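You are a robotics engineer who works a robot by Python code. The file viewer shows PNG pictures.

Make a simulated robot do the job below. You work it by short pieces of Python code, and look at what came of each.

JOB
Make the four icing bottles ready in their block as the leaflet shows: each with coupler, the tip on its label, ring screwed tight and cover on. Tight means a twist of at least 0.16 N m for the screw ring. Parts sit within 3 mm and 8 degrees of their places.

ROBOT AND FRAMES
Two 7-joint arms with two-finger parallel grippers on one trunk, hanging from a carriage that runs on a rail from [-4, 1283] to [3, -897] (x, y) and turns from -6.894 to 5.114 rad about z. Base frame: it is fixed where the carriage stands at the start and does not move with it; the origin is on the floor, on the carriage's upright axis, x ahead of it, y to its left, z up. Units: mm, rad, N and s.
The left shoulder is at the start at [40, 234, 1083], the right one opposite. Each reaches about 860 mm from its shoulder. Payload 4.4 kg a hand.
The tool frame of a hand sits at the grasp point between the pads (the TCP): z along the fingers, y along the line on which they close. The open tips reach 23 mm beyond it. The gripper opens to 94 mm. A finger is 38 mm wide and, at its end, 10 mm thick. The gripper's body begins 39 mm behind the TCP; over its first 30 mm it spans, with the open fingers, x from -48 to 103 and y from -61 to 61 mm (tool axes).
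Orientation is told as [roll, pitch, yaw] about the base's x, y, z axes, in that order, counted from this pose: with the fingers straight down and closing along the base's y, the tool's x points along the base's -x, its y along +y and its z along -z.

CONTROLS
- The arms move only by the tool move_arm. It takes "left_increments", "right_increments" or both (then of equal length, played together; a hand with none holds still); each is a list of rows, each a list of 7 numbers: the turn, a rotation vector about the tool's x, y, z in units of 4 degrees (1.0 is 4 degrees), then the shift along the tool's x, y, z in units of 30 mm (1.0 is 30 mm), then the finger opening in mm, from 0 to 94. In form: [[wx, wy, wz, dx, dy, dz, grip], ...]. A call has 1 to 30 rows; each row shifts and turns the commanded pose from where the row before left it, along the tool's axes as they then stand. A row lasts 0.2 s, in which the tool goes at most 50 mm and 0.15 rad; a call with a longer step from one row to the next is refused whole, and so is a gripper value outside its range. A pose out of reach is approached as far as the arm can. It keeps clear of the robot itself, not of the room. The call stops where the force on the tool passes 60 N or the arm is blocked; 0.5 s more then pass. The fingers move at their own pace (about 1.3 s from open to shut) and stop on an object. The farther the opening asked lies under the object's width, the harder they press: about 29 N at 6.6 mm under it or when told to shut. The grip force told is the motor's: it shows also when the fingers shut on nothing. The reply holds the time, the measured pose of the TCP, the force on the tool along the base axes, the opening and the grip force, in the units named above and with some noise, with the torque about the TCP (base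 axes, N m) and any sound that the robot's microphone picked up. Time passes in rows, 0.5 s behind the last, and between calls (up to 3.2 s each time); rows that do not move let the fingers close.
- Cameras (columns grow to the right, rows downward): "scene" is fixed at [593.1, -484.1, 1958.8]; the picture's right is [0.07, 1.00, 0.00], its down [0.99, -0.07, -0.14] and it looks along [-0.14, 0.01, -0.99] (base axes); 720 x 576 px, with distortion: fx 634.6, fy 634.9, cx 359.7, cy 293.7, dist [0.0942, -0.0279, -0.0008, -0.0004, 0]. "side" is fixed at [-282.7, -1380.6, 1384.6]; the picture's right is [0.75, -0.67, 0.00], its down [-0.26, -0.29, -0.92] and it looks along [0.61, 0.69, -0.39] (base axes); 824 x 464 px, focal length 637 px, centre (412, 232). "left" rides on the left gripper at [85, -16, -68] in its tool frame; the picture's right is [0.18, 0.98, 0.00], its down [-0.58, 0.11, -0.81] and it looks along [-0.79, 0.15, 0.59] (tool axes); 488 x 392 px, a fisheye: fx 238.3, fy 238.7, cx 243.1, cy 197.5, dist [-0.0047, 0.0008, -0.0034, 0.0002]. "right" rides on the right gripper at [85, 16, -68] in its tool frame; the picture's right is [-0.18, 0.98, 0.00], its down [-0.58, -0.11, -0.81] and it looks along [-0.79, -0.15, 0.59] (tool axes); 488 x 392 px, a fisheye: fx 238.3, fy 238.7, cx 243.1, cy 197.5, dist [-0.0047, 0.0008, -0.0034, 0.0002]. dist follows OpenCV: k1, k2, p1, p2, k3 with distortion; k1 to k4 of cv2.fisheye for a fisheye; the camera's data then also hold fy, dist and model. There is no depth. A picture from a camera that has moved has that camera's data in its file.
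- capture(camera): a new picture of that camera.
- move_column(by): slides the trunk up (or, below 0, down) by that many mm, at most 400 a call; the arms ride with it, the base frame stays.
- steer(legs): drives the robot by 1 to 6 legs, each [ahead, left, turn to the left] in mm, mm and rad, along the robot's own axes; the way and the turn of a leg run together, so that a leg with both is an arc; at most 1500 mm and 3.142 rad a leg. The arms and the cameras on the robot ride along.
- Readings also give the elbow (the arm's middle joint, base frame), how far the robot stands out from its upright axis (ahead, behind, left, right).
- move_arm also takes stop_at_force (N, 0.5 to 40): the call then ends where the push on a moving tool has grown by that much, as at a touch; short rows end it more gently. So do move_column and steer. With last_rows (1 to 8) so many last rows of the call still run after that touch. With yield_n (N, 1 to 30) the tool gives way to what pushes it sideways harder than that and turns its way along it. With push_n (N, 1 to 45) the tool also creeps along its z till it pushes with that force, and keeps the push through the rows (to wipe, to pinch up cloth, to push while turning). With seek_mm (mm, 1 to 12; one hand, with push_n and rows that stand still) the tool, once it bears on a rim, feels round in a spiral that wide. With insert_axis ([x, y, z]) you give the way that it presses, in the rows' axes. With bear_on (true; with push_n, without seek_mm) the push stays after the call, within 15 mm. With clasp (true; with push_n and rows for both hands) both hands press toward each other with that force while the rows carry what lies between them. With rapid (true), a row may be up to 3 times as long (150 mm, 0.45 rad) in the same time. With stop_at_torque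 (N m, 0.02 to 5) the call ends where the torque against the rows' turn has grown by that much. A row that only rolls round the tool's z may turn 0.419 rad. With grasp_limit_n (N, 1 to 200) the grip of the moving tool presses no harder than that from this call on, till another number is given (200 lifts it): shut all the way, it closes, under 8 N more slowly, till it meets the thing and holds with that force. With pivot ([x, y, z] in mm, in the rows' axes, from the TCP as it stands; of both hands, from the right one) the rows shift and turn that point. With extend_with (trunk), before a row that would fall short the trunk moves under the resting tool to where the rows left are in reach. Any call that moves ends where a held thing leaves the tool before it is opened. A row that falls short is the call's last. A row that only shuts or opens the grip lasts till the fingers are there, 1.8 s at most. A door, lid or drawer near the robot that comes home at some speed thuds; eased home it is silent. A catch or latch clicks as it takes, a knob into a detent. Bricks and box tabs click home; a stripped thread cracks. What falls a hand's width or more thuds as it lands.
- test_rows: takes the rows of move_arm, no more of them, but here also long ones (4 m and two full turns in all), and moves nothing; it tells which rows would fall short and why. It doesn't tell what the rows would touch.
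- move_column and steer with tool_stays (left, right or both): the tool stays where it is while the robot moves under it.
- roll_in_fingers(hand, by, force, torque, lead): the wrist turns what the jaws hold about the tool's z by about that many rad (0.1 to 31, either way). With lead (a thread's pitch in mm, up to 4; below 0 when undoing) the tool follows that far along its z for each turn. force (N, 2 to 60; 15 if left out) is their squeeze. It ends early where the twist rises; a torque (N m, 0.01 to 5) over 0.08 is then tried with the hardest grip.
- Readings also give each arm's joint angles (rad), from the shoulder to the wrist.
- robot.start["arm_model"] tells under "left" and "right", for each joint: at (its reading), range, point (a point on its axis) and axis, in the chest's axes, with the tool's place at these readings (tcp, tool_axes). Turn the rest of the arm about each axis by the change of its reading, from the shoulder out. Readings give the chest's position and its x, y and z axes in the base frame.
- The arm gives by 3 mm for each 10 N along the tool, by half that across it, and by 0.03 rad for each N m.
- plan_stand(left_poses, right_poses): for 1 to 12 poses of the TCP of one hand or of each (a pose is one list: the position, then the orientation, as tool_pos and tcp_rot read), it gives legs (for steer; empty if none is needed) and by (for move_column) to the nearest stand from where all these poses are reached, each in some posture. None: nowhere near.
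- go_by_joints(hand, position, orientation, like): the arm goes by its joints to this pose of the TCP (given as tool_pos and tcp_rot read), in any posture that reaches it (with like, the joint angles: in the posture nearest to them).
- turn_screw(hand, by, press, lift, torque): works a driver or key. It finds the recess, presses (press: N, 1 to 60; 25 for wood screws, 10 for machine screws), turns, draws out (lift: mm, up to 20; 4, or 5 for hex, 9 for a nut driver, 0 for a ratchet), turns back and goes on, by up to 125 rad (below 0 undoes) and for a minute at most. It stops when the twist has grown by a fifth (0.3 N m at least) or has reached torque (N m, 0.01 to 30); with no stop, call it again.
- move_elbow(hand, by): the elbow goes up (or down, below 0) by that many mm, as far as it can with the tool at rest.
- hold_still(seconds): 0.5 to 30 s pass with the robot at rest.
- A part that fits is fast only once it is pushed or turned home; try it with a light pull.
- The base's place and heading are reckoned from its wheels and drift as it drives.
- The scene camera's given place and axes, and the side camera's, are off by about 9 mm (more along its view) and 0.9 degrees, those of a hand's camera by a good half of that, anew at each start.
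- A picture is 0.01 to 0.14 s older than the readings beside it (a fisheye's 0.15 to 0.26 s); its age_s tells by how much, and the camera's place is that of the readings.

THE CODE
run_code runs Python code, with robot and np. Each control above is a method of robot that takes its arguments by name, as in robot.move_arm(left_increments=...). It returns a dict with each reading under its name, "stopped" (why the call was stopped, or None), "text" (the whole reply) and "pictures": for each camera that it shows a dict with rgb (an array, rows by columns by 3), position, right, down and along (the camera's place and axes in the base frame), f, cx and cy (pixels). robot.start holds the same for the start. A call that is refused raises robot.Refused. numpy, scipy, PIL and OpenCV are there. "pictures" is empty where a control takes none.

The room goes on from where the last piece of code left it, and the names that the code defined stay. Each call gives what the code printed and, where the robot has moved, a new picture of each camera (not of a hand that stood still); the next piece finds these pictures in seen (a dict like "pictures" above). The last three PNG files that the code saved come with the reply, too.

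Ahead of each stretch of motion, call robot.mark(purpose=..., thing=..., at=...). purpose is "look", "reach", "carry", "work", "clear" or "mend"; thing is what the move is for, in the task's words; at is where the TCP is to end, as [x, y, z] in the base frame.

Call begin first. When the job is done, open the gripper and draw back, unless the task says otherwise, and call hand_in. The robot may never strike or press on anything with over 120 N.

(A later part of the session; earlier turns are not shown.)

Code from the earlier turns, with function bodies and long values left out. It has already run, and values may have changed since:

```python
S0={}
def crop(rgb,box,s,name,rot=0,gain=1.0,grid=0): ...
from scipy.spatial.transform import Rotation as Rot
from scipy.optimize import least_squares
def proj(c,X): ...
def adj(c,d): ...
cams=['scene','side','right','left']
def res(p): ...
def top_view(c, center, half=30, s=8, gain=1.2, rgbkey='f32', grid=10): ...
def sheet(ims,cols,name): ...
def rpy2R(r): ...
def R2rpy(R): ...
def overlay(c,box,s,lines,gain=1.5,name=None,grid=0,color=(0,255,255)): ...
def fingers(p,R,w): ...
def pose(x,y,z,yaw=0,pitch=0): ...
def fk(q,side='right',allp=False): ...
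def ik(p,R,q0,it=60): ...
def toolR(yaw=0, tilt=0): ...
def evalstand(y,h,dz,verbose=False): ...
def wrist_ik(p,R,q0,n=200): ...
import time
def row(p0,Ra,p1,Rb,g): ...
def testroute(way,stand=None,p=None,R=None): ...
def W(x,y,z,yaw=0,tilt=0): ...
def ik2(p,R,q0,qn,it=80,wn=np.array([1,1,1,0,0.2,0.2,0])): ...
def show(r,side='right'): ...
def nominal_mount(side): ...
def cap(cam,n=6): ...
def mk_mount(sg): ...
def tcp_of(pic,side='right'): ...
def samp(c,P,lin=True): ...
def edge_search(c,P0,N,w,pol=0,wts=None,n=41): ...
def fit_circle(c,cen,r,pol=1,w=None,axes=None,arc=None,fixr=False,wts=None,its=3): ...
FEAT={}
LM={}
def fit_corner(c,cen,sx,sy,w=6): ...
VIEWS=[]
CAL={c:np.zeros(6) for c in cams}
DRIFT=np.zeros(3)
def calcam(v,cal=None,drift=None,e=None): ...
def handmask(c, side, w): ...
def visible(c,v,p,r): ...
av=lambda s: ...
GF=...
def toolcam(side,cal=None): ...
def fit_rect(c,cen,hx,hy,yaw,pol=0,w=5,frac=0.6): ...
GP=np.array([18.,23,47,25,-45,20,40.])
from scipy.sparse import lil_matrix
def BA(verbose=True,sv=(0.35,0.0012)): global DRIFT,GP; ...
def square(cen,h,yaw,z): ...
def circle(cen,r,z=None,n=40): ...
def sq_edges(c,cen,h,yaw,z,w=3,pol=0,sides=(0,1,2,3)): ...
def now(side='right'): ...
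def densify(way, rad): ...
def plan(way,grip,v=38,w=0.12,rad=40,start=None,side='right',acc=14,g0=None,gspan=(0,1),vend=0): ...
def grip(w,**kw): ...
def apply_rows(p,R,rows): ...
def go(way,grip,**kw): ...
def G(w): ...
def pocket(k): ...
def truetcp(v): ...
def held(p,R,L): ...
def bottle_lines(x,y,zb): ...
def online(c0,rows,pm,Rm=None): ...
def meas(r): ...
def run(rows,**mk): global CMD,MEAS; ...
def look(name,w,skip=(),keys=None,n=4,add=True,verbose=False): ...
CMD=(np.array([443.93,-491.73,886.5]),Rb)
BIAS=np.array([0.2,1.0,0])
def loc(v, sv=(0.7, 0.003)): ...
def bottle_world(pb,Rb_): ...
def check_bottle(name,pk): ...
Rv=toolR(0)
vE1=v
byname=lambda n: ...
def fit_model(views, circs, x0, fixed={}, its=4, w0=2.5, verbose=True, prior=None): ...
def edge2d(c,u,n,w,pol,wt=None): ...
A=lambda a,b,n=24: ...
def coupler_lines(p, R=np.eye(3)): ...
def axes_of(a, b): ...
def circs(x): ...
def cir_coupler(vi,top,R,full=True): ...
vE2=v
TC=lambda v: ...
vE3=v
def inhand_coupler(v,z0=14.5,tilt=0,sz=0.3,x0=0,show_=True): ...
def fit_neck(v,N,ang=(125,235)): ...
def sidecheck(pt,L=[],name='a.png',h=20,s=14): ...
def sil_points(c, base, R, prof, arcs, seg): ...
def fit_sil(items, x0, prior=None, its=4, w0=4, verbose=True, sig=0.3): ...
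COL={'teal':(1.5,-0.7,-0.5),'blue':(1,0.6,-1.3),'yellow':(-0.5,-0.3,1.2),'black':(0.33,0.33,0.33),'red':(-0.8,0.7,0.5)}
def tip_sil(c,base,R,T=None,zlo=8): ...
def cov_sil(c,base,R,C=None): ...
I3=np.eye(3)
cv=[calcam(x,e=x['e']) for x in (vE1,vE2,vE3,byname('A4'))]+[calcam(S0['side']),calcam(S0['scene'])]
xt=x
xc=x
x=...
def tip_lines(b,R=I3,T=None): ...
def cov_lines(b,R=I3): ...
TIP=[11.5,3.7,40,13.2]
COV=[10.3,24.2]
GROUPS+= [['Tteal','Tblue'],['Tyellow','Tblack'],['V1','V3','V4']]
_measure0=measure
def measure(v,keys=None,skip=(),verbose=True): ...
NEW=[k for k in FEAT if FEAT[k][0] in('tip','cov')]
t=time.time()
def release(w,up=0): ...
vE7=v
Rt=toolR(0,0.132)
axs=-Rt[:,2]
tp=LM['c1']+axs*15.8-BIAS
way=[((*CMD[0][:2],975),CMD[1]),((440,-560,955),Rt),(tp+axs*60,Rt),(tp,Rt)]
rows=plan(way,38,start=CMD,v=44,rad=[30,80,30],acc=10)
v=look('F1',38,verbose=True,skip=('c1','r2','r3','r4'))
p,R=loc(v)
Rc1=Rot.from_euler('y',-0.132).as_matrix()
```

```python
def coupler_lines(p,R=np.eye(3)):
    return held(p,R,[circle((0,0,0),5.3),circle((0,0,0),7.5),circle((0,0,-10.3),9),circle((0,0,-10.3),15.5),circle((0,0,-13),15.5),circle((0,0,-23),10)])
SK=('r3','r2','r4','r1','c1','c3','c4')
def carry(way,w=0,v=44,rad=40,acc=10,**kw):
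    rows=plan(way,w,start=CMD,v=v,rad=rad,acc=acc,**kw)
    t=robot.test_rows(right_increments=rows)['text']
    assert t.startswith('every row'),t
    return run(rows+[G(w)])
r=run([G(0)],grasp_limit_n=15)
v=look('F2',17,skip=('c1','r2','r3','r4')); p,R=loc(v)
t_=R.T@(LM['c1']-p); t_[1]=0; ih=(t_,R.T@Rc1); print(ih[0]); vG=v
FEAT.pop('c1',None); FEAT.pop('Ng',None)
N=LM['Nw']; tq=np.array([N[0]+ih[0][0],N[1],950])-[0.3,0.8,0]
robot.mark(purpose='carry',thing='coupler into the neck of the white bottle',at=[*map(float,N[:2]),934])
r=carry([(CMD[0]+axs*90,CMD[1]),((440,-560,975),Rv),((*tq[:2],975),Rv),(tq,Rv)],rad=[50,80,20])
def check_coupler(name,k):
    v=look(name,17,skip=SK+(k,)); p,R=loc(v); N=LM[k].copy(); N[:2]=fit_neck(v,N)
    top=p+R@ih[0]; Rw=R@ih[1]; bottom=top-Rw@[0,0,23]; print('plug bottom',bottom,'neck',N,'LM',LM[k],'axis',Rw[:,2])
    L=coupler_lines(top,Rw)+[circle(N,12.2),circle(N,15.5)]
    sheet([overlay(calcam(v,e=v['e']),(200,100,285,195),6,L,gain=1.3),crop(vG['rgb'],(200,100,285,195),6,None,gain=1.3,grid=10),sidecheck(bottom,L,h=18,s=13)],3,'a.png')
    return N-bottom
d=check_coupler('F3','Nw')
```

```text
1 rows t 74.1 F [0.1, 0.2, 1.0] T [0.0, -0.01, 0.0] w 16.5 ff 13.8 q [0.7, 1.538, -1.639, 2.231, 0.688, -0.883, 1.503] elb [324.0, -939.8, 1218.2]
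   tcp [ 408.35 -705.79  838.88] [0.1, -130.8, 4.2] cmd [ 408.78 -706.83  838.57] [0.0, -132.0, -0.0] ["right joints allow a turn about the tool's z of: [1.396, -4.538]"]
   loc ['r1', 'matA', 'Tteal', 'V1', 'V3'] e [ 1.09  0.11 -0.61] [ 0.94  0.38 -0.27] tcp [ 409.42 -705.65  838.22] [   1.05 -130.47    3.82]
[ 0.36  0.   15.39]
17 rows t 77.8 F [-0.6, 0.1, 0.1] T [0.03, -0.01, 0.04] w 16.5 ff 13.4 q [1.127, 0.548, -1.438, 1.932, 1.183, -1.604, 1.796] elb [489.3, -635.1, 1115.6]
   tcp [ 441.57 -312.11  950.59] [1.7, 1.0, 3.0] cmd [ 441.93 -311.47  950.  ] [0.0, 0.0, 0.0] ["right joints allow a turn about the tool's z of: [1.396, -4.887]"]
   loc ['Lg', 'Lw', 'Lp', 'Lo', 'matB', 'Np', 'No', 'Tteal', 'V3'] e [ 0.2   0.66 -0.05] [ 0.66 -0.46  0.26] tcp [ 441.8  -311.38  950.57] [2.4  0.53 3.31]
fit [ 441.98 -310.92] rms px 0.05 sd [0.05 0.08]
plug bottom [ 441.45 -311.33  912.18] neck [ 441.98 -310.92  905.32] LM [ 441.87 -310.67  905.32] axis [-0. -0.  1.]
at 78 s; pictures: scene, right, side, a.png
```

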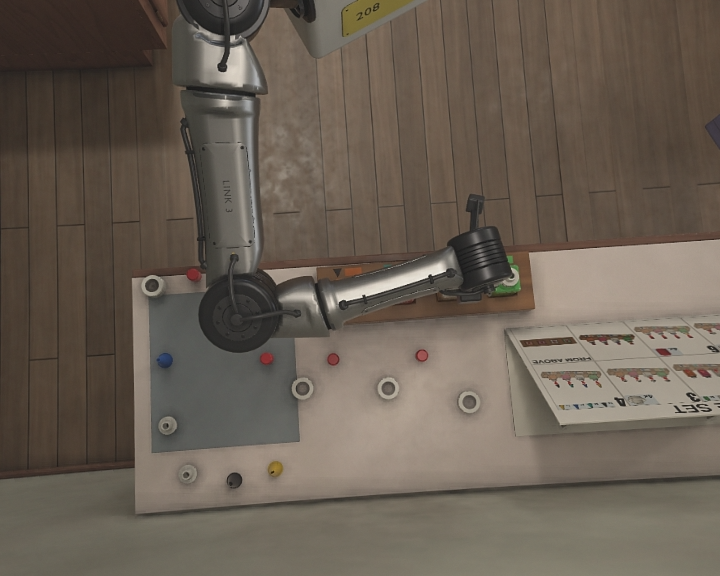

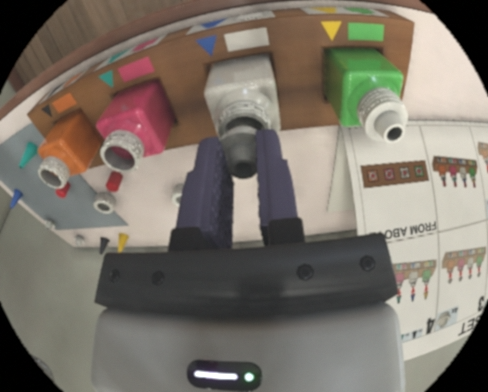

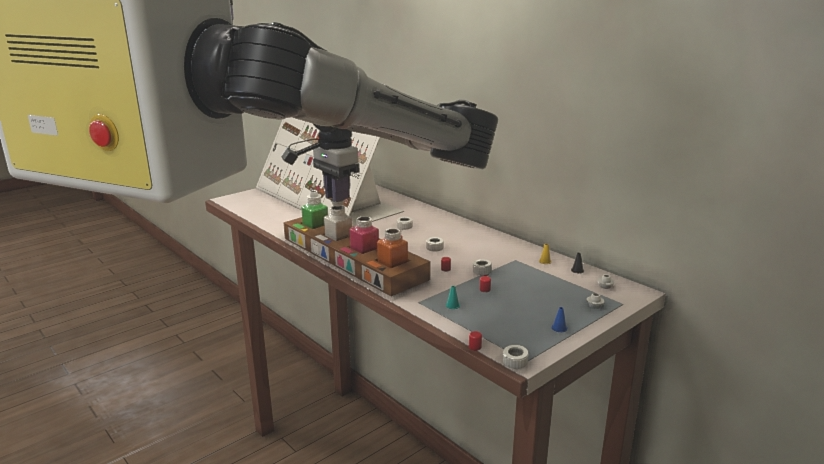

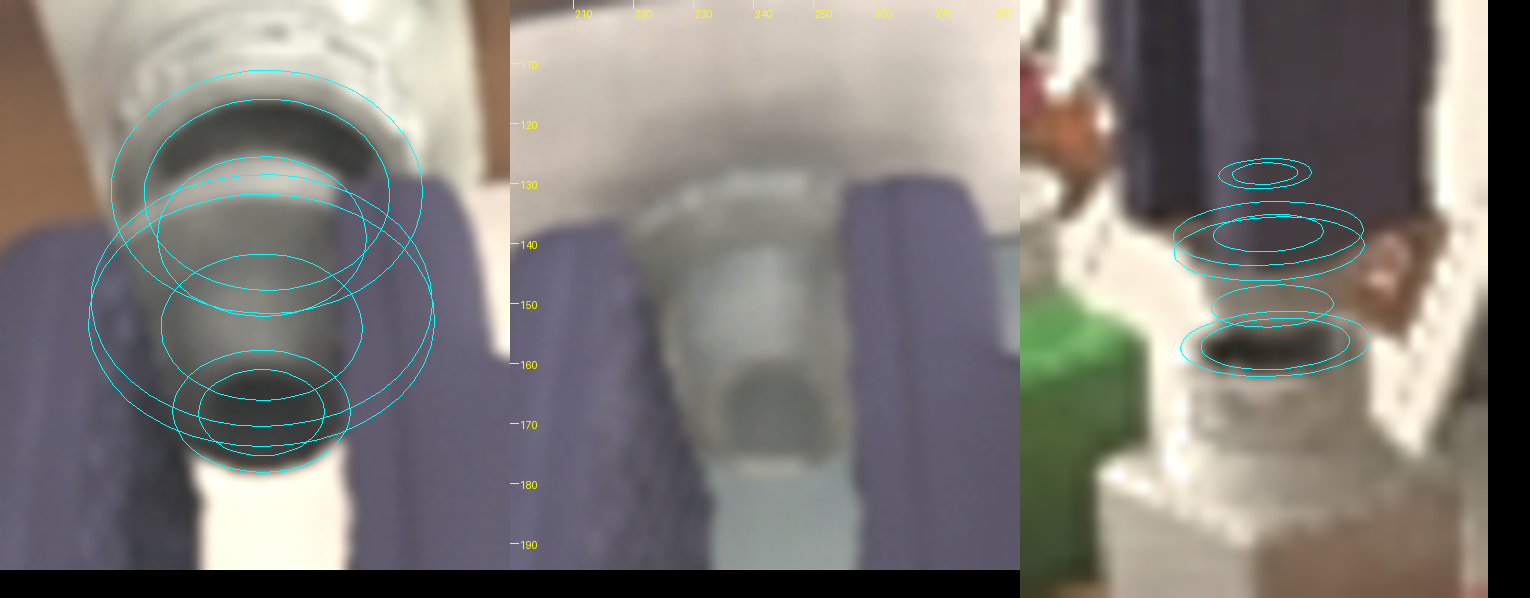

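```python
def seat_coupler(name,k,d):
    r=go([(CMD[0]+[d[0]*0.8,d[1]*0.5,d[2]-15],CMD[1])],0,v=5,acc=5,stop_at_force=8)
    v=look(name,17,skip=SK+(k,),add=False); p,R=loc(v); top=p+R@ih[0]
    print('coupler top',top,'seated would be',LM[k][2]+13.1)
    assert r['stopped'] and abs(top[2]-LM[k][2]-13.1)<2.2
    robot.mark(purpose='clear',thing='coupler in its bottle',at=[*map(float,CMD[0][:2]),965])
    r=run([G(38)]); v=look(name+'r',38,skip=SK+(k,),add=False); FEAT.pop(k,None)
    return v
vr=seat_coupler('F4','Nw',d)
def reach_coupler(k,Rt,via,name,dz=15.6):
    tp=LM[k]+[0,0,dz]-BIAS+np.array([Rt[:,2][0]*-dz,0,0])*0
    # fingertip edge centred on the spigot, 3 mm above the flange
    tp=LM[k]+[0,0,dz-23]-Rt[:,2]*23-[0.3,0.8,0]
    robot.mark(purpose='reach',thing='coupler',at=[*map(float,tp)])
    r=carry([((*CMD[0][:2],972),CMD[1])]+via+[(tp+[0,0,60],Rt),(tp,Rt)],w=38,rad=[30]+[80]*len(via)+[30])
    v=look(name,38,verbose=True,skip=(k,'r3','r4')); p,R=loc(v); print('coupler in tool',R.T@(LM[k]-p))
    c=calcam(v,e=v['e'])
    x=fit_model([c],lambda x:cir_coupler(0,x,I3),LM[k],prior=lambda x:np.array([(x[2]-LM[k][2])/0.3])); print('seen',x,'in tool',R.T@(x-p))
    sheet([overlay(c,(195,105,290,200),7,coupler_lines(x),gain=1.3),crop(vr['rgb'],(195,105,290,200),7,None,gain=1.2,grid=10)],2,'a.png')
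    return v,x
v,xc=reach_coupler('c3',Rv,[((520,-520,950),Rv)],'G1')
```

```text
6 rows t 79.6 F [-0.2, 0.5, 0.6] T [0.0, 0.01, -0.01] w 16.5 ff 14.0 q [1.103, 0.545, -1.449, 1.909, 1.155, -1.581, 1.782] elb [484.4, -635.5, 1102.7]
   tcp [ 442.08 -311.11  935.12] [1.6, 0.2, 5.0] cmd [ 442.22 -311.33  935.08] [0.0, 0.0, 0.0] ["right joints allow a turn about the tool's z of: [1.396, -4.887]", "stopped in row 6 (right hand): the force on the tool changed by as much as was asked; the commanded pose now lies on the row's line, as far along as the tool got"]
   loc ['Lg', 'Lw', 'Lp', 'Lo', 'matB', 'Np', 'No', 'Tteal'] e [ 0.27 -0.19 -0.39] [ 0.15  0.09 -1.87] tcp [ 442.31 -311.45  934.72] [1.71 0.34 3.12]
coupler top [ 441.95 -311.43  919.33] seated would be 918.4240268272791
1 rows t 80.3 F [0.3, -0.2, 0.0] T [0.01, -0.01, 0.05] w 37.8 ff 0.1 q [1.103, 0.545, -1.449, 1.909, 1.155, -1.581, 1.782] elb [484.4, -635.5, 1102.7]
   tcp [ 442.08 -311.11  935.12] [1.5, 0.2, 5.0] cmd [ 442.22 -311.33  935.08] [0.0, 0.0, 0.0] ["right joints allow a turn about the tool's z of: [1.396, -4.887]"]
20 rows t 84.5 F [0.7, 0.6, -0.5] T [-0.01, 0.03, 0.02] w 37.8 ff 0.0 q [0.887, 1.307, -1.443, 1.23, 1.59, -1.009, 0.349] elb [382.6, -890.6, 1174.3]
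   tcp [ 652.01 -823.57  838.54] [2.0, 1.5, 4.4] cmd [ 651.45 -823.64  839.24] [0.0, 0.0, 0.0] ["right joints allow a turn about the tool's z of: [2.618, -3.316]"]
    Tyellow [-0.14  3.09] [0.09 1.  ] 
   loc ['Tyellow'] e [ 0.39 -0.68 -0.24] [-1.74  0.18 -5.45] tcp [ 652.3  -824.85  838.31] [ 0.27  1.66 -1.01]
coupler in tool [ 0.53  2.   14.68]
fit [ 652.68 -823.96  823.53] rms px 0.19 sd [0.31 0.1  0.29]
seen [ 652.68 -823.96  823.53] in tool [-0.4   0.89 14.78]
at 85 s; pictures: scene, right, side, a.png
```

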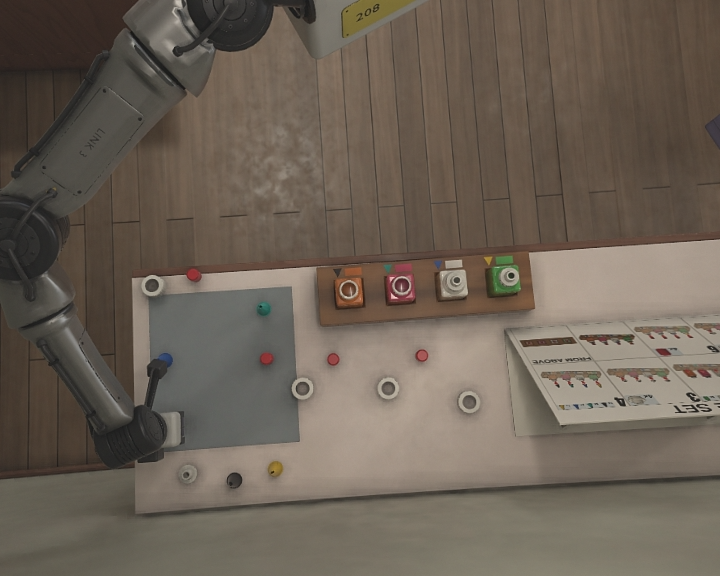

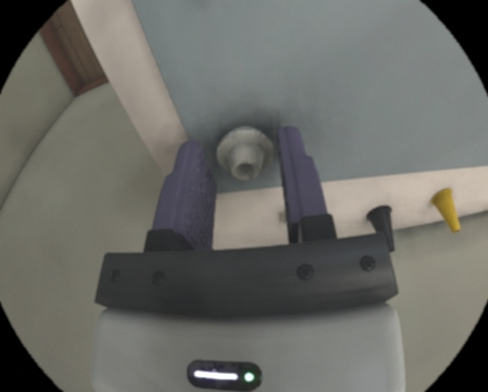

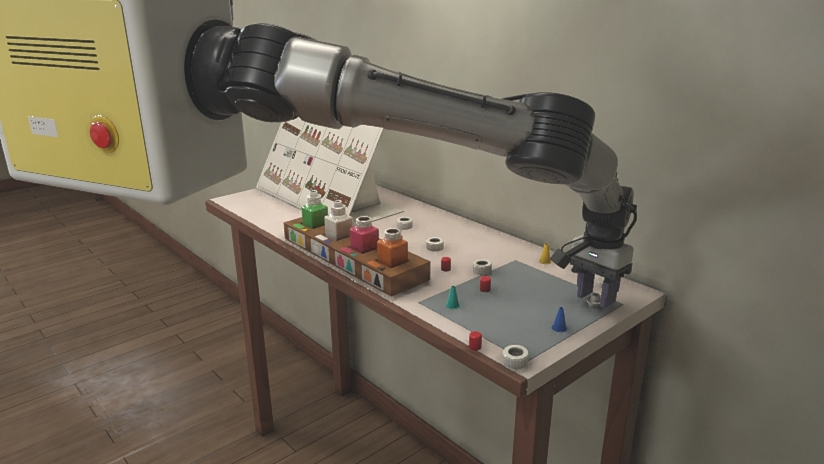

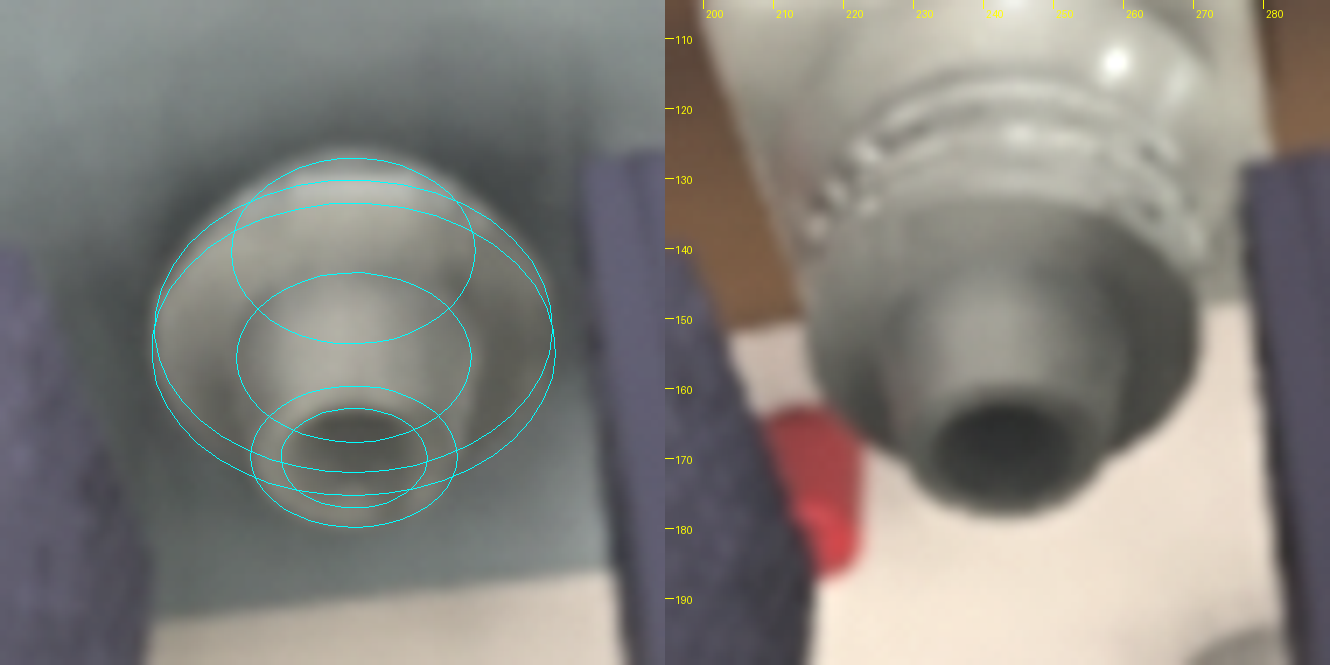

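```python
def grip_coupler(v,xc,k,name):
    global ih,vG
    p,R=truetcp(v); t0=R.T@(xc-p); m0=MEAS[0]
    r=run([row(*CMD,CMD[0]+CMD[1]@[0,t0[1],0],CMD[1],30),G(0)],grasp_limit_n=15)
    vG=look(name,17,skip=(k,'r3','r4'),add=False); t_=t0-R.T@(MEAS[0]-m0); t_[1]=0
    ih=(t_,R.T); print('in hand',ih[0]); FEAT.pop(k,None)
grip_coupler(v,xc,'c3','G2')
N=LM['Np']; tq=np.array([N[0]+ih[0][0],N[1],949.5])-[0.0,0.5,0]
robot.mark(purpose='carry',thing='coupler into the neck of the pink bottle',at=[*map(float,N[:2]),934])
r=carry([(CMD[0]+[0,0,75],CMD[1]),((490,-500,975),Rv),((*tq[:2],975),Rv),(tq,Rv)],rad=[40,60,20])
d=check_coupler('G3','Np')
```

```text
2 rows t 86.1 F [-0.4, 0.3, -0.2] T [0.0, 0.03, -0.02] w 17.3 ff 13.6 q [0.887, 1.306, -1.443, 1.232, 1.587, -1.011, 0.354] elb [382.6, -890.6, 1174.3]
   tcp [ 651.87 -823.11  838.67] [1.8, 1.2, 3.2] cmd [ 651.45 -822.75  839.24] [0.0, 0.0, 0.0] ["right joints allow a turn about the tool's z of: [2.618, -3.316]"]
in hand [-0.54  0.   14.91]
18 rows t 90.0 F [0.2, 0.3, -0.5] T [0.01, -0.03, -0.03] w 17.3 ff 13.2 q [1.075, 0.796, -1.417, 2.126, 1.171, -1.574, 1.747] elb [475.1, -727.5, 1124.2]
   tcp [ 442.71 -402.87  949.34] [1.2, -0.5, 3.4] cmd [ 442.52 -402.22  949.5 ] [0.0, 0.0, 0.0] ["right joints allow a turn about the tool's z of: [1.396, -4.887]"]
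   loc ['Lw', 'Lp', 'Lo', 'matA', 'matC', 'No', 'Tteal', 'V2', 'V3'] e [ 0.2   0.14 -0.3 ] [0.99 0.94 0.35] tcp [ 442.86 -402.63  948.95] [2.17 0.4  3.75]
fit [ 443.15 -401.8 ] rms px 0.06 sd [0.05 0.08]
plug bottom [ 443.41 -402.55  911.04] neck [ 443.15 -401.8   905.31] LM [ 443.05 -401.72  905.31] axis [-0. -0.  1.]
at 90 s; pictures: scene, right, side, a.png
```

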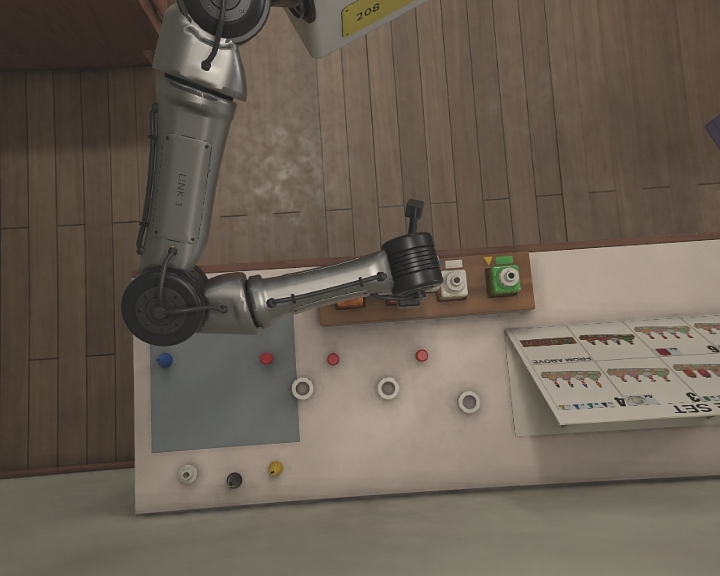

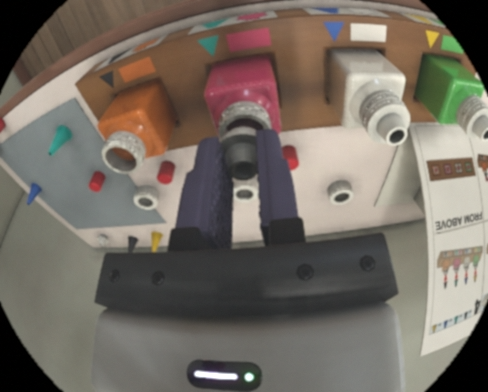

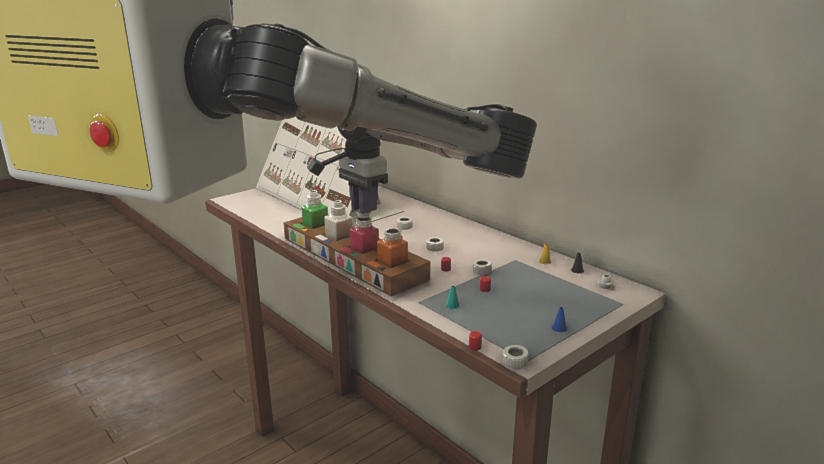

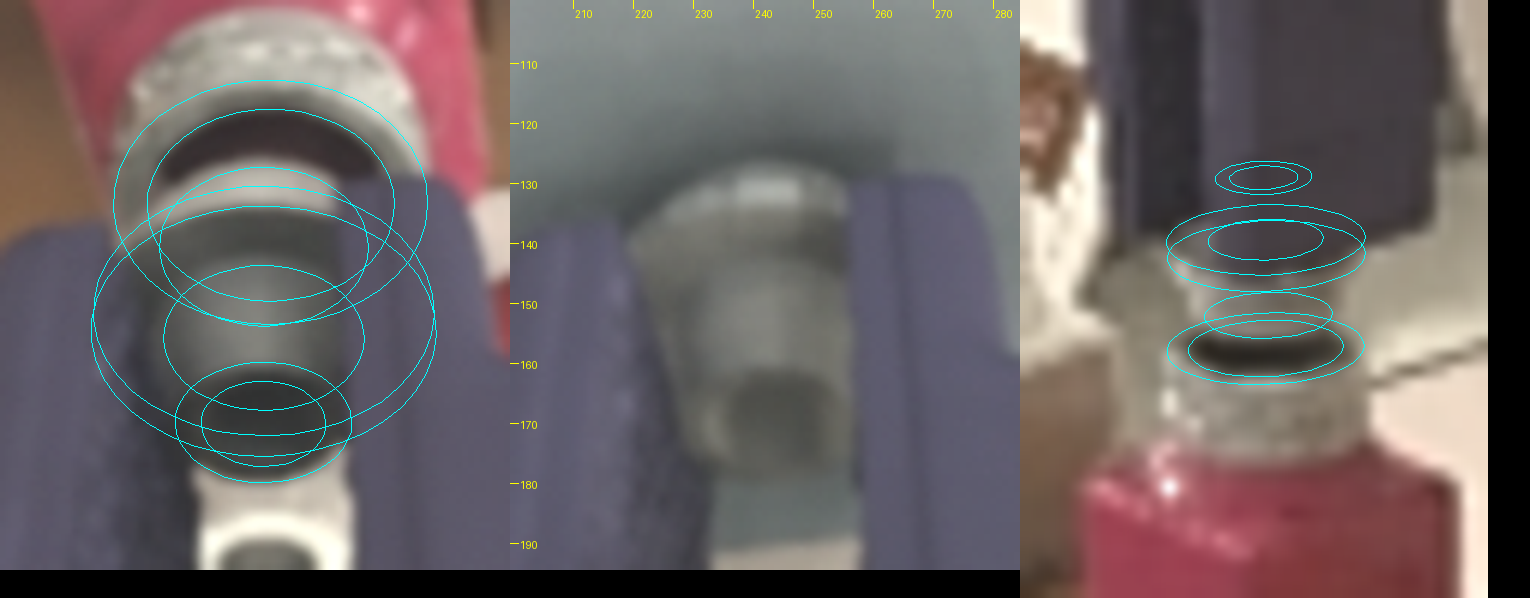

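```python
vr=seat_coupler('G4','Np',d+[-0.2,0.4,0])
R10=toolR(0,0.1)
v,xc=reach_coupler('c4',R10,[((520,-480,960),Rv)],'H1',dz=16.2)
```

```text
5 rows t 91.7 F [-0.4, 0.6, 1.8] T [-0.02, -0.01, -0.02] w 17.3 ff 13.2 q [1.049, 0.789, -1.428, 2.107, 1.14, -1.553, 1.738] elb [472.2, -727.6, 1112.6]
   tcp [ 442.32 -401.79  934.87] [1.3, 1.2, 2.9] cmd [ 442.25 -401.81  934.82] [0.0, 0.0, 0.0] ["right joints allow a turn about the tool's z of: [1.571, -4.887]", "stopped in row 5 (right hand): the force on the tool changed by as much as was asked; the commanded pose now lies on the row's line, as far along as the tool got"]
   loc ['Lw', 'Lp', 'Lo', 'matA', 'matC', 'No', 'Tteal', 'V2', 'V3'] e [ 0.15 -0.5  -1.27] [0.68 0.09 0.85] tcp [ 442.48 -402.17  933.58] [1.97 1.28 3.73]
coupler top [ 442.99 -402.14  918.67] seated would be 918.4062311319799
1 rows t 92.4 F [0.8, 0.0, -0.7] T [0.02, 0.02, 0.0] w 38.3 ff 0.0 q [1.049, 0.789, -1.428, 2.107, 1.14, -1.553, 1.738] elb [472.2, -727.6, 1112.6]
   tcp [ 442.31 -401.79  934.82] [1.2, 1.2, 2.8] cmd [ 442.25 -401.81  934.82] [0.0, 0.0, 0.0] ["right joints allow a turn about the tool's z of: [1.571, -4.887]"]
19 rows t 96.5 F [0.3, -0.7, 0.6] T [-0.01, 0.02, -0.03] w 38.3 ff 0.0 q [0.925, 1.087, -1.318, 0.909, 1.511, -1.038, 0.251] elb [426.1, -829.9, 1136.6]
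   tcp [ 734.52 -791.05  837.43] [-1.4, -101.6, 1.7] cmd [ 734.43 -791.26  837.55] [0.0, -100.0, -0.0] ["right joints allow a turn about the tool's z of: [2.618, -3.142]"]
    matC [ 1.58 -1.98] 0 0.1 
    Tyellow [1.51 4.16] [0.18 1.  ] 
    Tblack [1.65 2.7 ] [0.24 1.  ] 
   loc ['matC', 'Tyellow', 'Tblack'] e [ 0.49 -0.44 -2.47] [ 3.03 -0.65 -5.22] tcp [ 734.96 -791.81  834.97] [   1.62 -102.25   -3.84]
coupler in tool [-0.67  1.34 13.65]
fit [ 737.08 -791.11  821.37] rms px 0.11 sd [0.42 0.14 0.33]
seen [ 737.08 -791.11  821.37] in tool [-0.72  0.68 13.75]
at 97 s; pictures: scene, right, side, a.png
```

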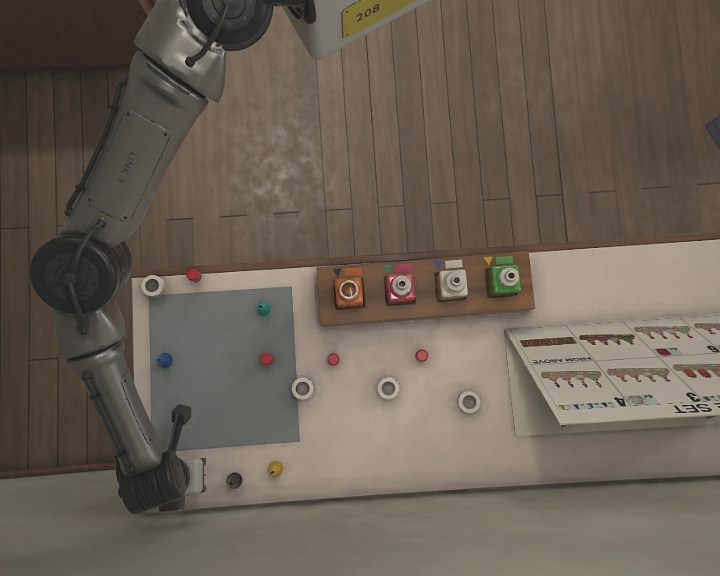

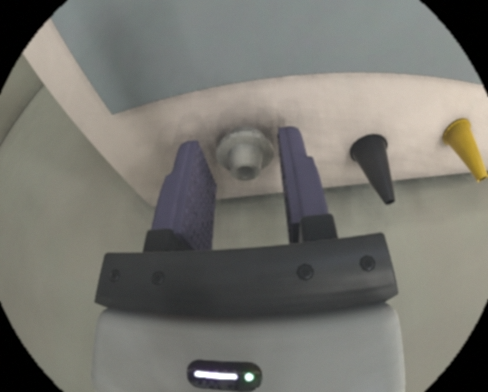

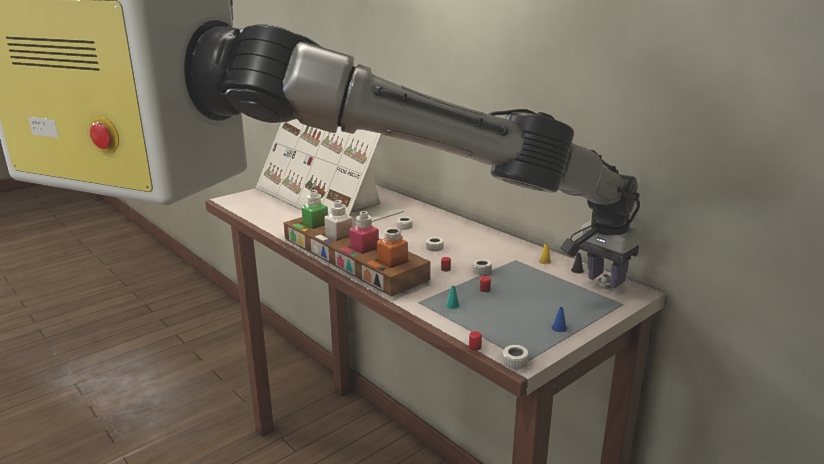

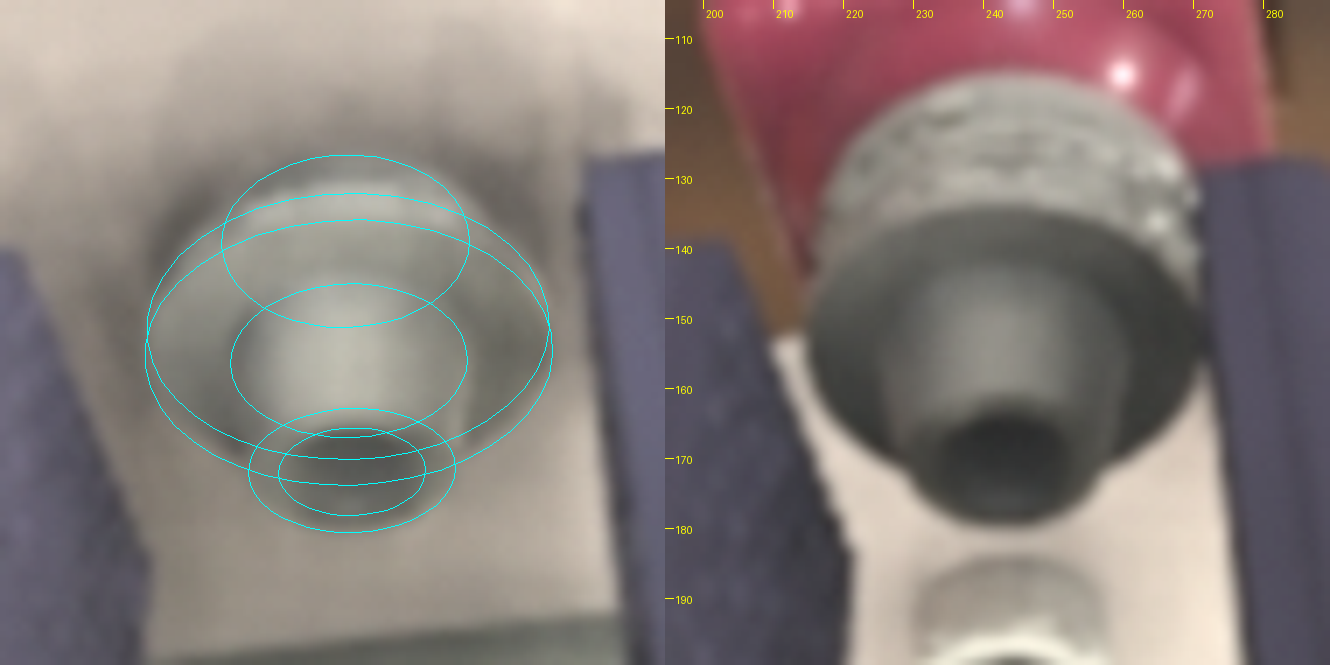

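```python
def BA(verbose=False,sv=(0.8,0.002)):
    global DRIFT,GP
    ks=list(LM); ix={k:i for i,k in enumerate(ks)}; hv=[v for v in VIEWS if v['cam'] in('left','right')]
    n0=34; n1=n0+3*len(ks)
    p0=np.r_[np.concatenate([CAL[c] for c in cams]),DRIFT,GP,np.array([LM[k] for k in ks]).ravel(),np.concatenate([v.get('e',np.zeros(6)) for v in hv])]
    light=[{k:x for k,x in v.items() if k not in('rgb','f32','lin','mask')} for v in VIEWS]
    def f(p,dep=None):
        cal={c:p[6*i:6*i+6] for i,c in enumerate(cams)}; dr=p[24:27]; g=p[27:34]; L=p[n0:n1].reshape(-1,3); out=[]; j=0
        def add(r,cols):
            out.append(r)
            if dep is not None: dep.extend(cols if isinstance(cols[0],list) else [cols]*len(r))
        for v in light:
            e=None; ci=cams.index(v['cam']); cols=list(range(6*ci,6*ci+6))+([24,25,26] if v.get('pre') else [])
            if v['cam'] in('left','right'):
                e=p[n1+6*j:n1+6*j+6]; ec=list(range(n1+6*j,n1+6*j+6)); cols+=ec; j+=1; m=1 if v['cam']=='right' else 2
                add(e/np.array([sv[0]]*3+[sv[1]]*3)/m,ec)
            if not v['obs']: continue
            c=calcam(v,cal,dr,e); kk=list(v['obs']); d=proj(c,L[[ix[k] for k in kk]])-np.array([v['obs'][k] for k in kk])
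            add(d.ravel()/(0.35 if v['cam']=='side' else 0.25),[cols+list(range(n0+3*ix[k],n0+3*ix[k]+3)) for k in kk for _ in (0,1)])
        for i,c in enumerate(cams): add(cal[c]/np.array([5.2,5.2,7,.009,.009,.009])/(1 if i<2 else 0.55),list(range(6*i,6*i+6)))
        add(dr/np.array([4,4,0.006]),[24,25,26])
        a,zt,hw,sx,sz,y1,y2=g; add(np.array([(a-18.5)/1,(zt-22.7)/0.5,(hw-47)/0.4]),[27,28,29])
        for s in GF:
            P=[(a,-hw,zt),(-a,-hw,zt),(a,hw,zt),(-a,hw,zt),(sx,-y2,sz),(sx,-y1,sz),(sx,y1,sz),(sx,y2,sz)]; ci=cams.index(s)
            add((proj(toolcam(s,cal),P)-np.array(GF[s]['tips']+GF[s]['scr'])).ravel()/0.5,list(range(6*ci,6*ci+6))+list(range(27,34)))
        for G_ in GROUPS:
            ii=[ix[k] for k in G_ if k in ix]; z=L[ii,2]; add((z-z.mean())/0.25,[n0+3*i+2 for i in ii])
        for a_,b_,dz,sg in REL: add(np.array([(L[ix[a_],2]-L[ix[b_],2]-dz)/sg]),[n0+3*ix[a_]+2,n0+3*ix[b_]+2])
        return np.concatenate(out)
    dep=[]; r0=f(p0,dep); S_=lil_matrix((len(r0),len(p0)))
    for i,cc in enumerate(dep): S_[i,cc]=1
    from scipy.optimize._numdiff import approx_derivative,group_columns
    gr=group_columns(S_); p=p0
    for it in range(5):
        r=f(p); J=approx_derivative(f,p,method='2-point',abs_step=1e-5,sparsity=(S_,gr)).toarray(); w=(1+r*r)**-0.25
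        H=(J*w[:,None]).T@(J*w[:,None]); p=p-np.linalg.solve(H+1e-6*np.eye(len(p)),(J*w[:,None]).T@(r*w))
    for i,c in enumerate(cams): CAL[c]=p[6*i:6*i+6].copy()
    DRIFT=p[24:27].copy(); GP=p[27:34].copy()
    for k in ks: LM[k]=p[n0+3*ix[k]:n0+3*ix[k]+3].copy()
    for j,v in enumerate(hv): v['e']=p[n1+6*j:n1+6*j+6].copy()
    if verbose: print({c:np.r_[CAL[c][:3],np.degrees(CAL[c][3:])] for c in('right',)})
REL=[('Tyellow','V3',6.0,0.3),('Tteal','Tyellow',2.0,0.3),('V2','V3',2.0,0.3),('c2','c4',2.0,0.3)]
for k in ('Tyellow','Tblack','Tteal'): S0['scene']['obs'].pop(k,None)
vH1=v; c=calcam(v,e=v['e']); v['obs']['c4']=proj(c,xc)[0]
vG1=byname('G1'); cG=calcam(vG1,e=vG1['e']); vG1['obs']['c3']=proj(cG,[652.68,-823.96,823.53])[0]
t=time.time(); BA(True); print(time.time()-t)
for k in ('c4','c3','Tyellow','Tblack','yellow','black','Tteal','Tblue','matC','V3','Np','No'): print(k,LM[k])
p,R=truetcp(v); print(v['e'][:3],v['e'][3:]*1000,p,R.T@(LM['c4']-p))
print({k:np.round(u-proj(calcam(v,e=v['e']),LM[k])[0],1) for k,u in v['obs'].items()})
L=coupler_lines(LM['c4'])+fingers(p,R,38.3)
s=cap('side',6); sheet([overlay(calcam(s),(580,245,635,298),13,L,gain=1.5),crop(s['rgb'],(580,245,635,298),13,None,gain=1.5)],2,'a.png')
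```

```text
{'right': array([ 0.04, -1.46, -1.28,  0.02, -0.03, -0.15])}
1.993607759475708
c4 [ 737.04 -790.48  821.88]
c3 [ 651.89 -822.95  823.99]
Tyellow [ 741.01 -640.82  816.79]
Tblack [ 754.74 -712.72  816.77]
yellow [ 740.85 -641.05  839.12]
black [ 754.18 -711.92  839.08]
Tteal [ 456.84 -648.99  818.77]
Tblue [ 537.84 -828.34  818.7 ]
matC [ 698.35 -855.64  799.6 ]
V3 [ 557.05 -527.34  810.93]
Np [ 443.14 -401.81  905.23]
No [ 444.46 -491.19  905.14]
[-0.43  0.05 -1.18] [ 1.56  0.16 -1.12] [ 734.06 -791.02  836.21] [-1.52  0.53 14.55]
{'matC': array([-0. ,  0.1]), 'Tyellow': array([-0.,  0.]), 'Tblack': array([ 0. , -0.2]), 'c4': array([0., 0.])}
at 97 s; pictures: a.png
```

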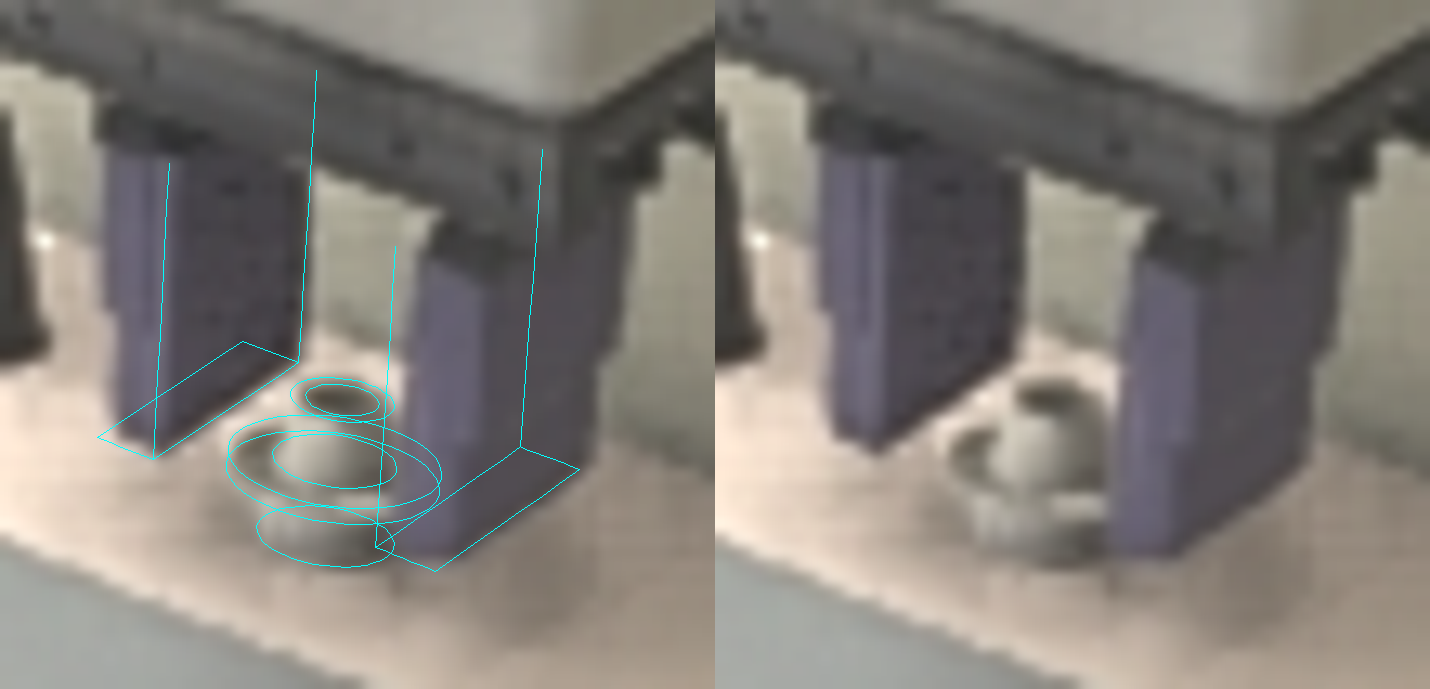

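```python
t0=R.T@(LM['c4']-p); m0=MEAS[0]
r=run([row(*CMD,CMD[0]+[0.5,0.5,1.0],CMD[1],30),G(0)],grasp_limit_n=15)
vG=look('H2',17,skip=('c4','r3','r4')); p,R=loc(vG); t_=R.T@(LM['c4']-p); print(t_,t0-R.T@(MEAS[0]-m0)); t_[1]=0
ih=(t_,R.T); FEAT.pop('c4',None)
N=LM['No']; Rq=toolR(0,0.1); off=Rq@ih[0]; tq=np.array([N[0]-off[0],N[1],950])-[0.0,0.3,0]
robot.mark(purpose='carry',thing='coupler into the neck of the orange bottle',at=[*map(float,N[:2]),934])
r=carry([(CMD[0]+[-5,0,80],CMD[1]),((*tq[:2],978),Rq),(tq,Rq)],rad=[45,22])
d=check_coupler('H3','No')
```

```text
2 rows t 98.0 F [0.5, 0.1, 0.3] T [0.02, 0.01, 0.01] w 17.0 ff 10.3 q [0.927, 1.087, -1.318, 0.915, 1.508, -1.04, 0.257] elb [426.1, -829.9, 1136.6]
   tcp [ 735.51 -790.61  837.1 ] [-2.8, -101.8, 0.3] cmd [ 734.93 -790.76  838.55] [0.0, -100.0, -0.0] ["right joints allow a turn about the tool's z of: [2.618, -3.142]"]
   loc ['matC', 'Tblack'] e [-1.34  0.21 -0.02] [ 0.66  0.98 -0.08] tcp [ 734.12 -790.38  836.98] [  -2.18 -100.84    0.15]
[-1.39 -0.07 15.32] [-0.56  0.09 14.13]
17 rows t 101.5 F [0.4, -0.3, 0.5] T [0.0, -0.01, -0.03] w 16.9 ff 14.5 q [1.002, 1.051, -1.405, 2.307, 1.044, -1.527, 1.696] elb [438.7, -818.7, 1142.9]
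   tcp [ 442.28 -491.35  947.44] [-3.4, -100.5, 0.9] cmd [ 441.55 -491.49  950.  ] [0.0, -100.0, -0.0] ["right joints allow a turn about the tool's z of: [1.396, -4.887]"]
   loc ['Lo', 'matA', 'Tteal', 'V2', 'V4'] e [-1.27  0.01  3.2 ] [-1.24  0.15 -0.74] tcp [ 440.99 -491.48  950.65] [  -4.66 -100.38    0.32]
fit [ 444.24 -491.  ] rms px 0.05 sd [0.06 0.09]
plug bottom [ 443.9  -491.6   912.54] neck [ 444.24 -491.    905.14] LM [ 444.46 -491.19  905.14] axis [0. 0. 1.]
at 102 s; pictures: scene, right, side, a.png
```

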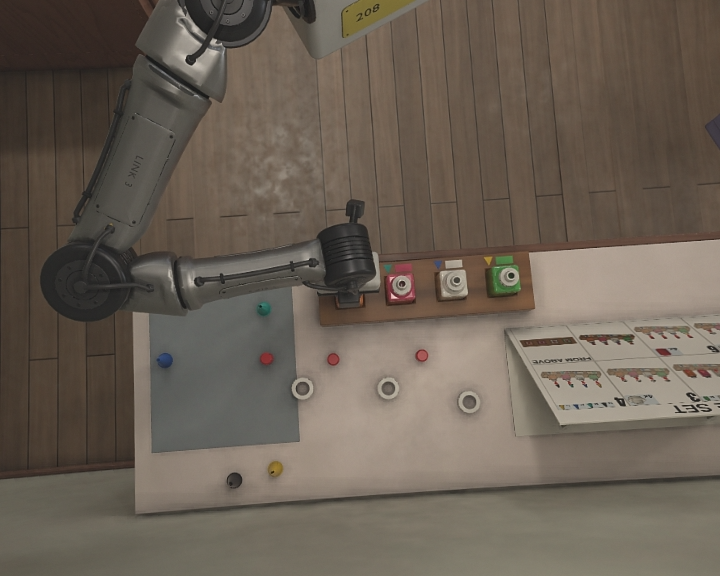

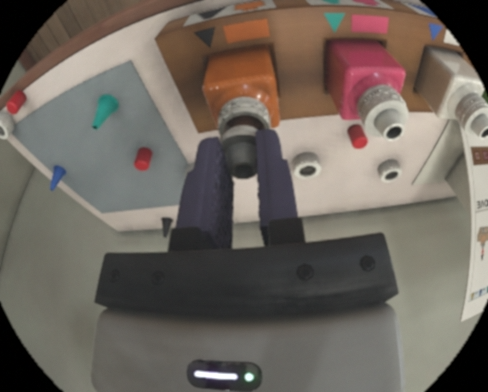

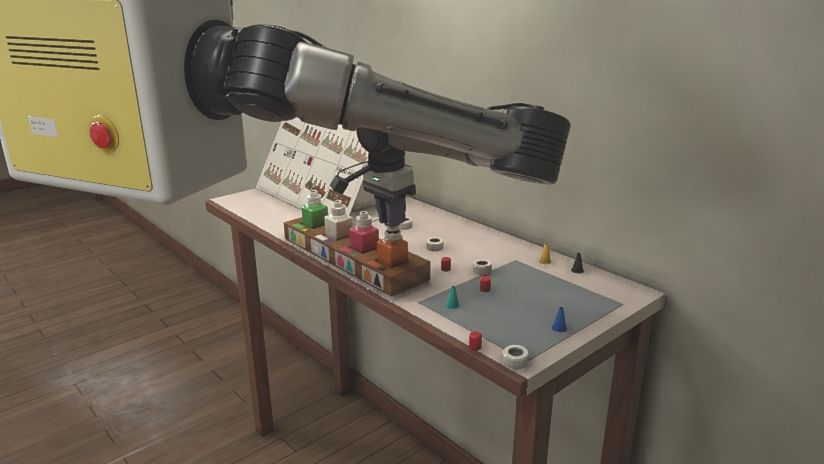

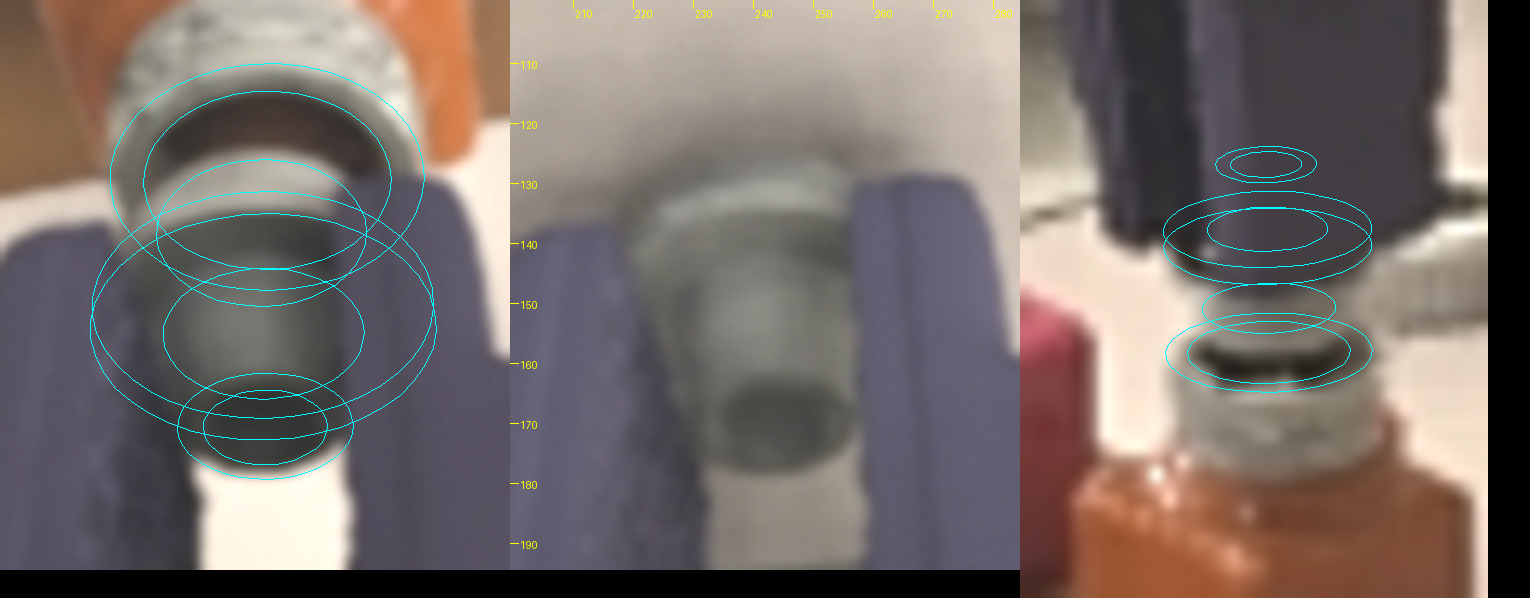

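```python
vr=seat_coupler('H4','No',np.array([0.1,0.6,-6.5]))
loc(vr)
# the seated couplers, from hand pictures and the scene camera
for k in 'gwpo': LM['C'+k]=LM['N'+k]+[0,0,13.1]; FEAT['C'+k]=('circ',5.2)
for n,ks in [('F3',['Cg']),('G3',['Cw','Cg']),('H3',['Cp','Cw'])]:
    vv=byname(n); old=vv['obs']; print(n); measure(vv,keys=ks); vv['obs'].update(old)
s=cap('scene',8); s['name']='S3scene'; measure(s,keys=['Cg','Cw','Cp']); VIEWS.append(s)
BA()
for k in 'gwp': print(k,LM['C'+k],LM['C'+k]-LM['N'+k])
crop(vr['rgb'],(190,60,488,200),5,'a.png',gain=1.2)
```

```text
6 rows t 103.2 F [0.3, 0.2, 0.4] T [-0.02, -0.02, -0.01] w 16.9 ff 14.3 q [0.976, 1.044, -1.414, 2.286, 1.012, -1.506, 1.691] elb [433.9, -814.8, 1138.3]
   tcp [ 442.3  -491.13  934.68] [-1.6, -102.2, 1.6] cmd [ 441.61 -491.27  934.7 ] [0.0, -100.0, -0.0] ["right joints allow a turn about the tool's z of: [1.396, -4.887]", "stopped in row 6 (right hand): the force on the tool changed by as much as was asked; the commanded pose now lies on the row's line, as far along as the tool got"]
   loc ['Lp', 'Lo', 'matA', 'matC', 'Tteal', 'V2', 'V4'] e [-0.1   0.41 -0.49] [-0.25  0.17  0.31] tcp [ 442.2  -490.7   934.18] [  -1.86 -102.      1.91]
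coupler top [ 445.14 -490.72  919.08] seated would be 918.2416471527279
1 rows t 103.9 F [-1.2, -0.2, 1.1] T [-0.01, 0.01, -0.01] w 37.6 ff 0.2 q [0.976, 1.042, -1.415, 2.29, 1.011, -1.508, 1.695] elb [433.9, -814.8, 1138.3]
   tcp [ 441.61 -490.5   934.9 ] [-0.9, -101.4, 1.9] cmd [ 441.61 -491.27  934.7 ] [0.0, -100.0, -0.0] ["right joints allow a turn about the tool's z of: [1.396, -4.887]"]
   loc ['Lp', 'matA', 'matC', 'Tteal', 'V2', 'V4'] e [-0.31 -0.38 -0.71] [-0.66  0.06 -0.1 ] tcp [ 441.29 -490.93  934.2 ] [  -1.52 -101.33    1.84]
F3
    Cg [1.47 0.22] 5.1 0.06 
G3
    Cw [ 1.5  -0.33] 5.0 0.09 
H3
    Cp [-0.09 -0.36] 5.0 0.07 
    Cg [ 0.42 -0.38] 4.9 0.1 
    Cw [ 0.43 -0.6 ] 5.1 0.14 
    Cp [-0.38 -0.47] 5.1 0.14 
g [ 440.78 -221.63  919.42] [ 0.54 -0.58 14.17]
w [ 442.58 -311.67  919.31] [ 0.67 -0.95 14.02]
p [ 442.8  -402.32  918.64] [-0.33 -0.5  13.37]
at 104 s; pictures: scene, right, side, a.png
```

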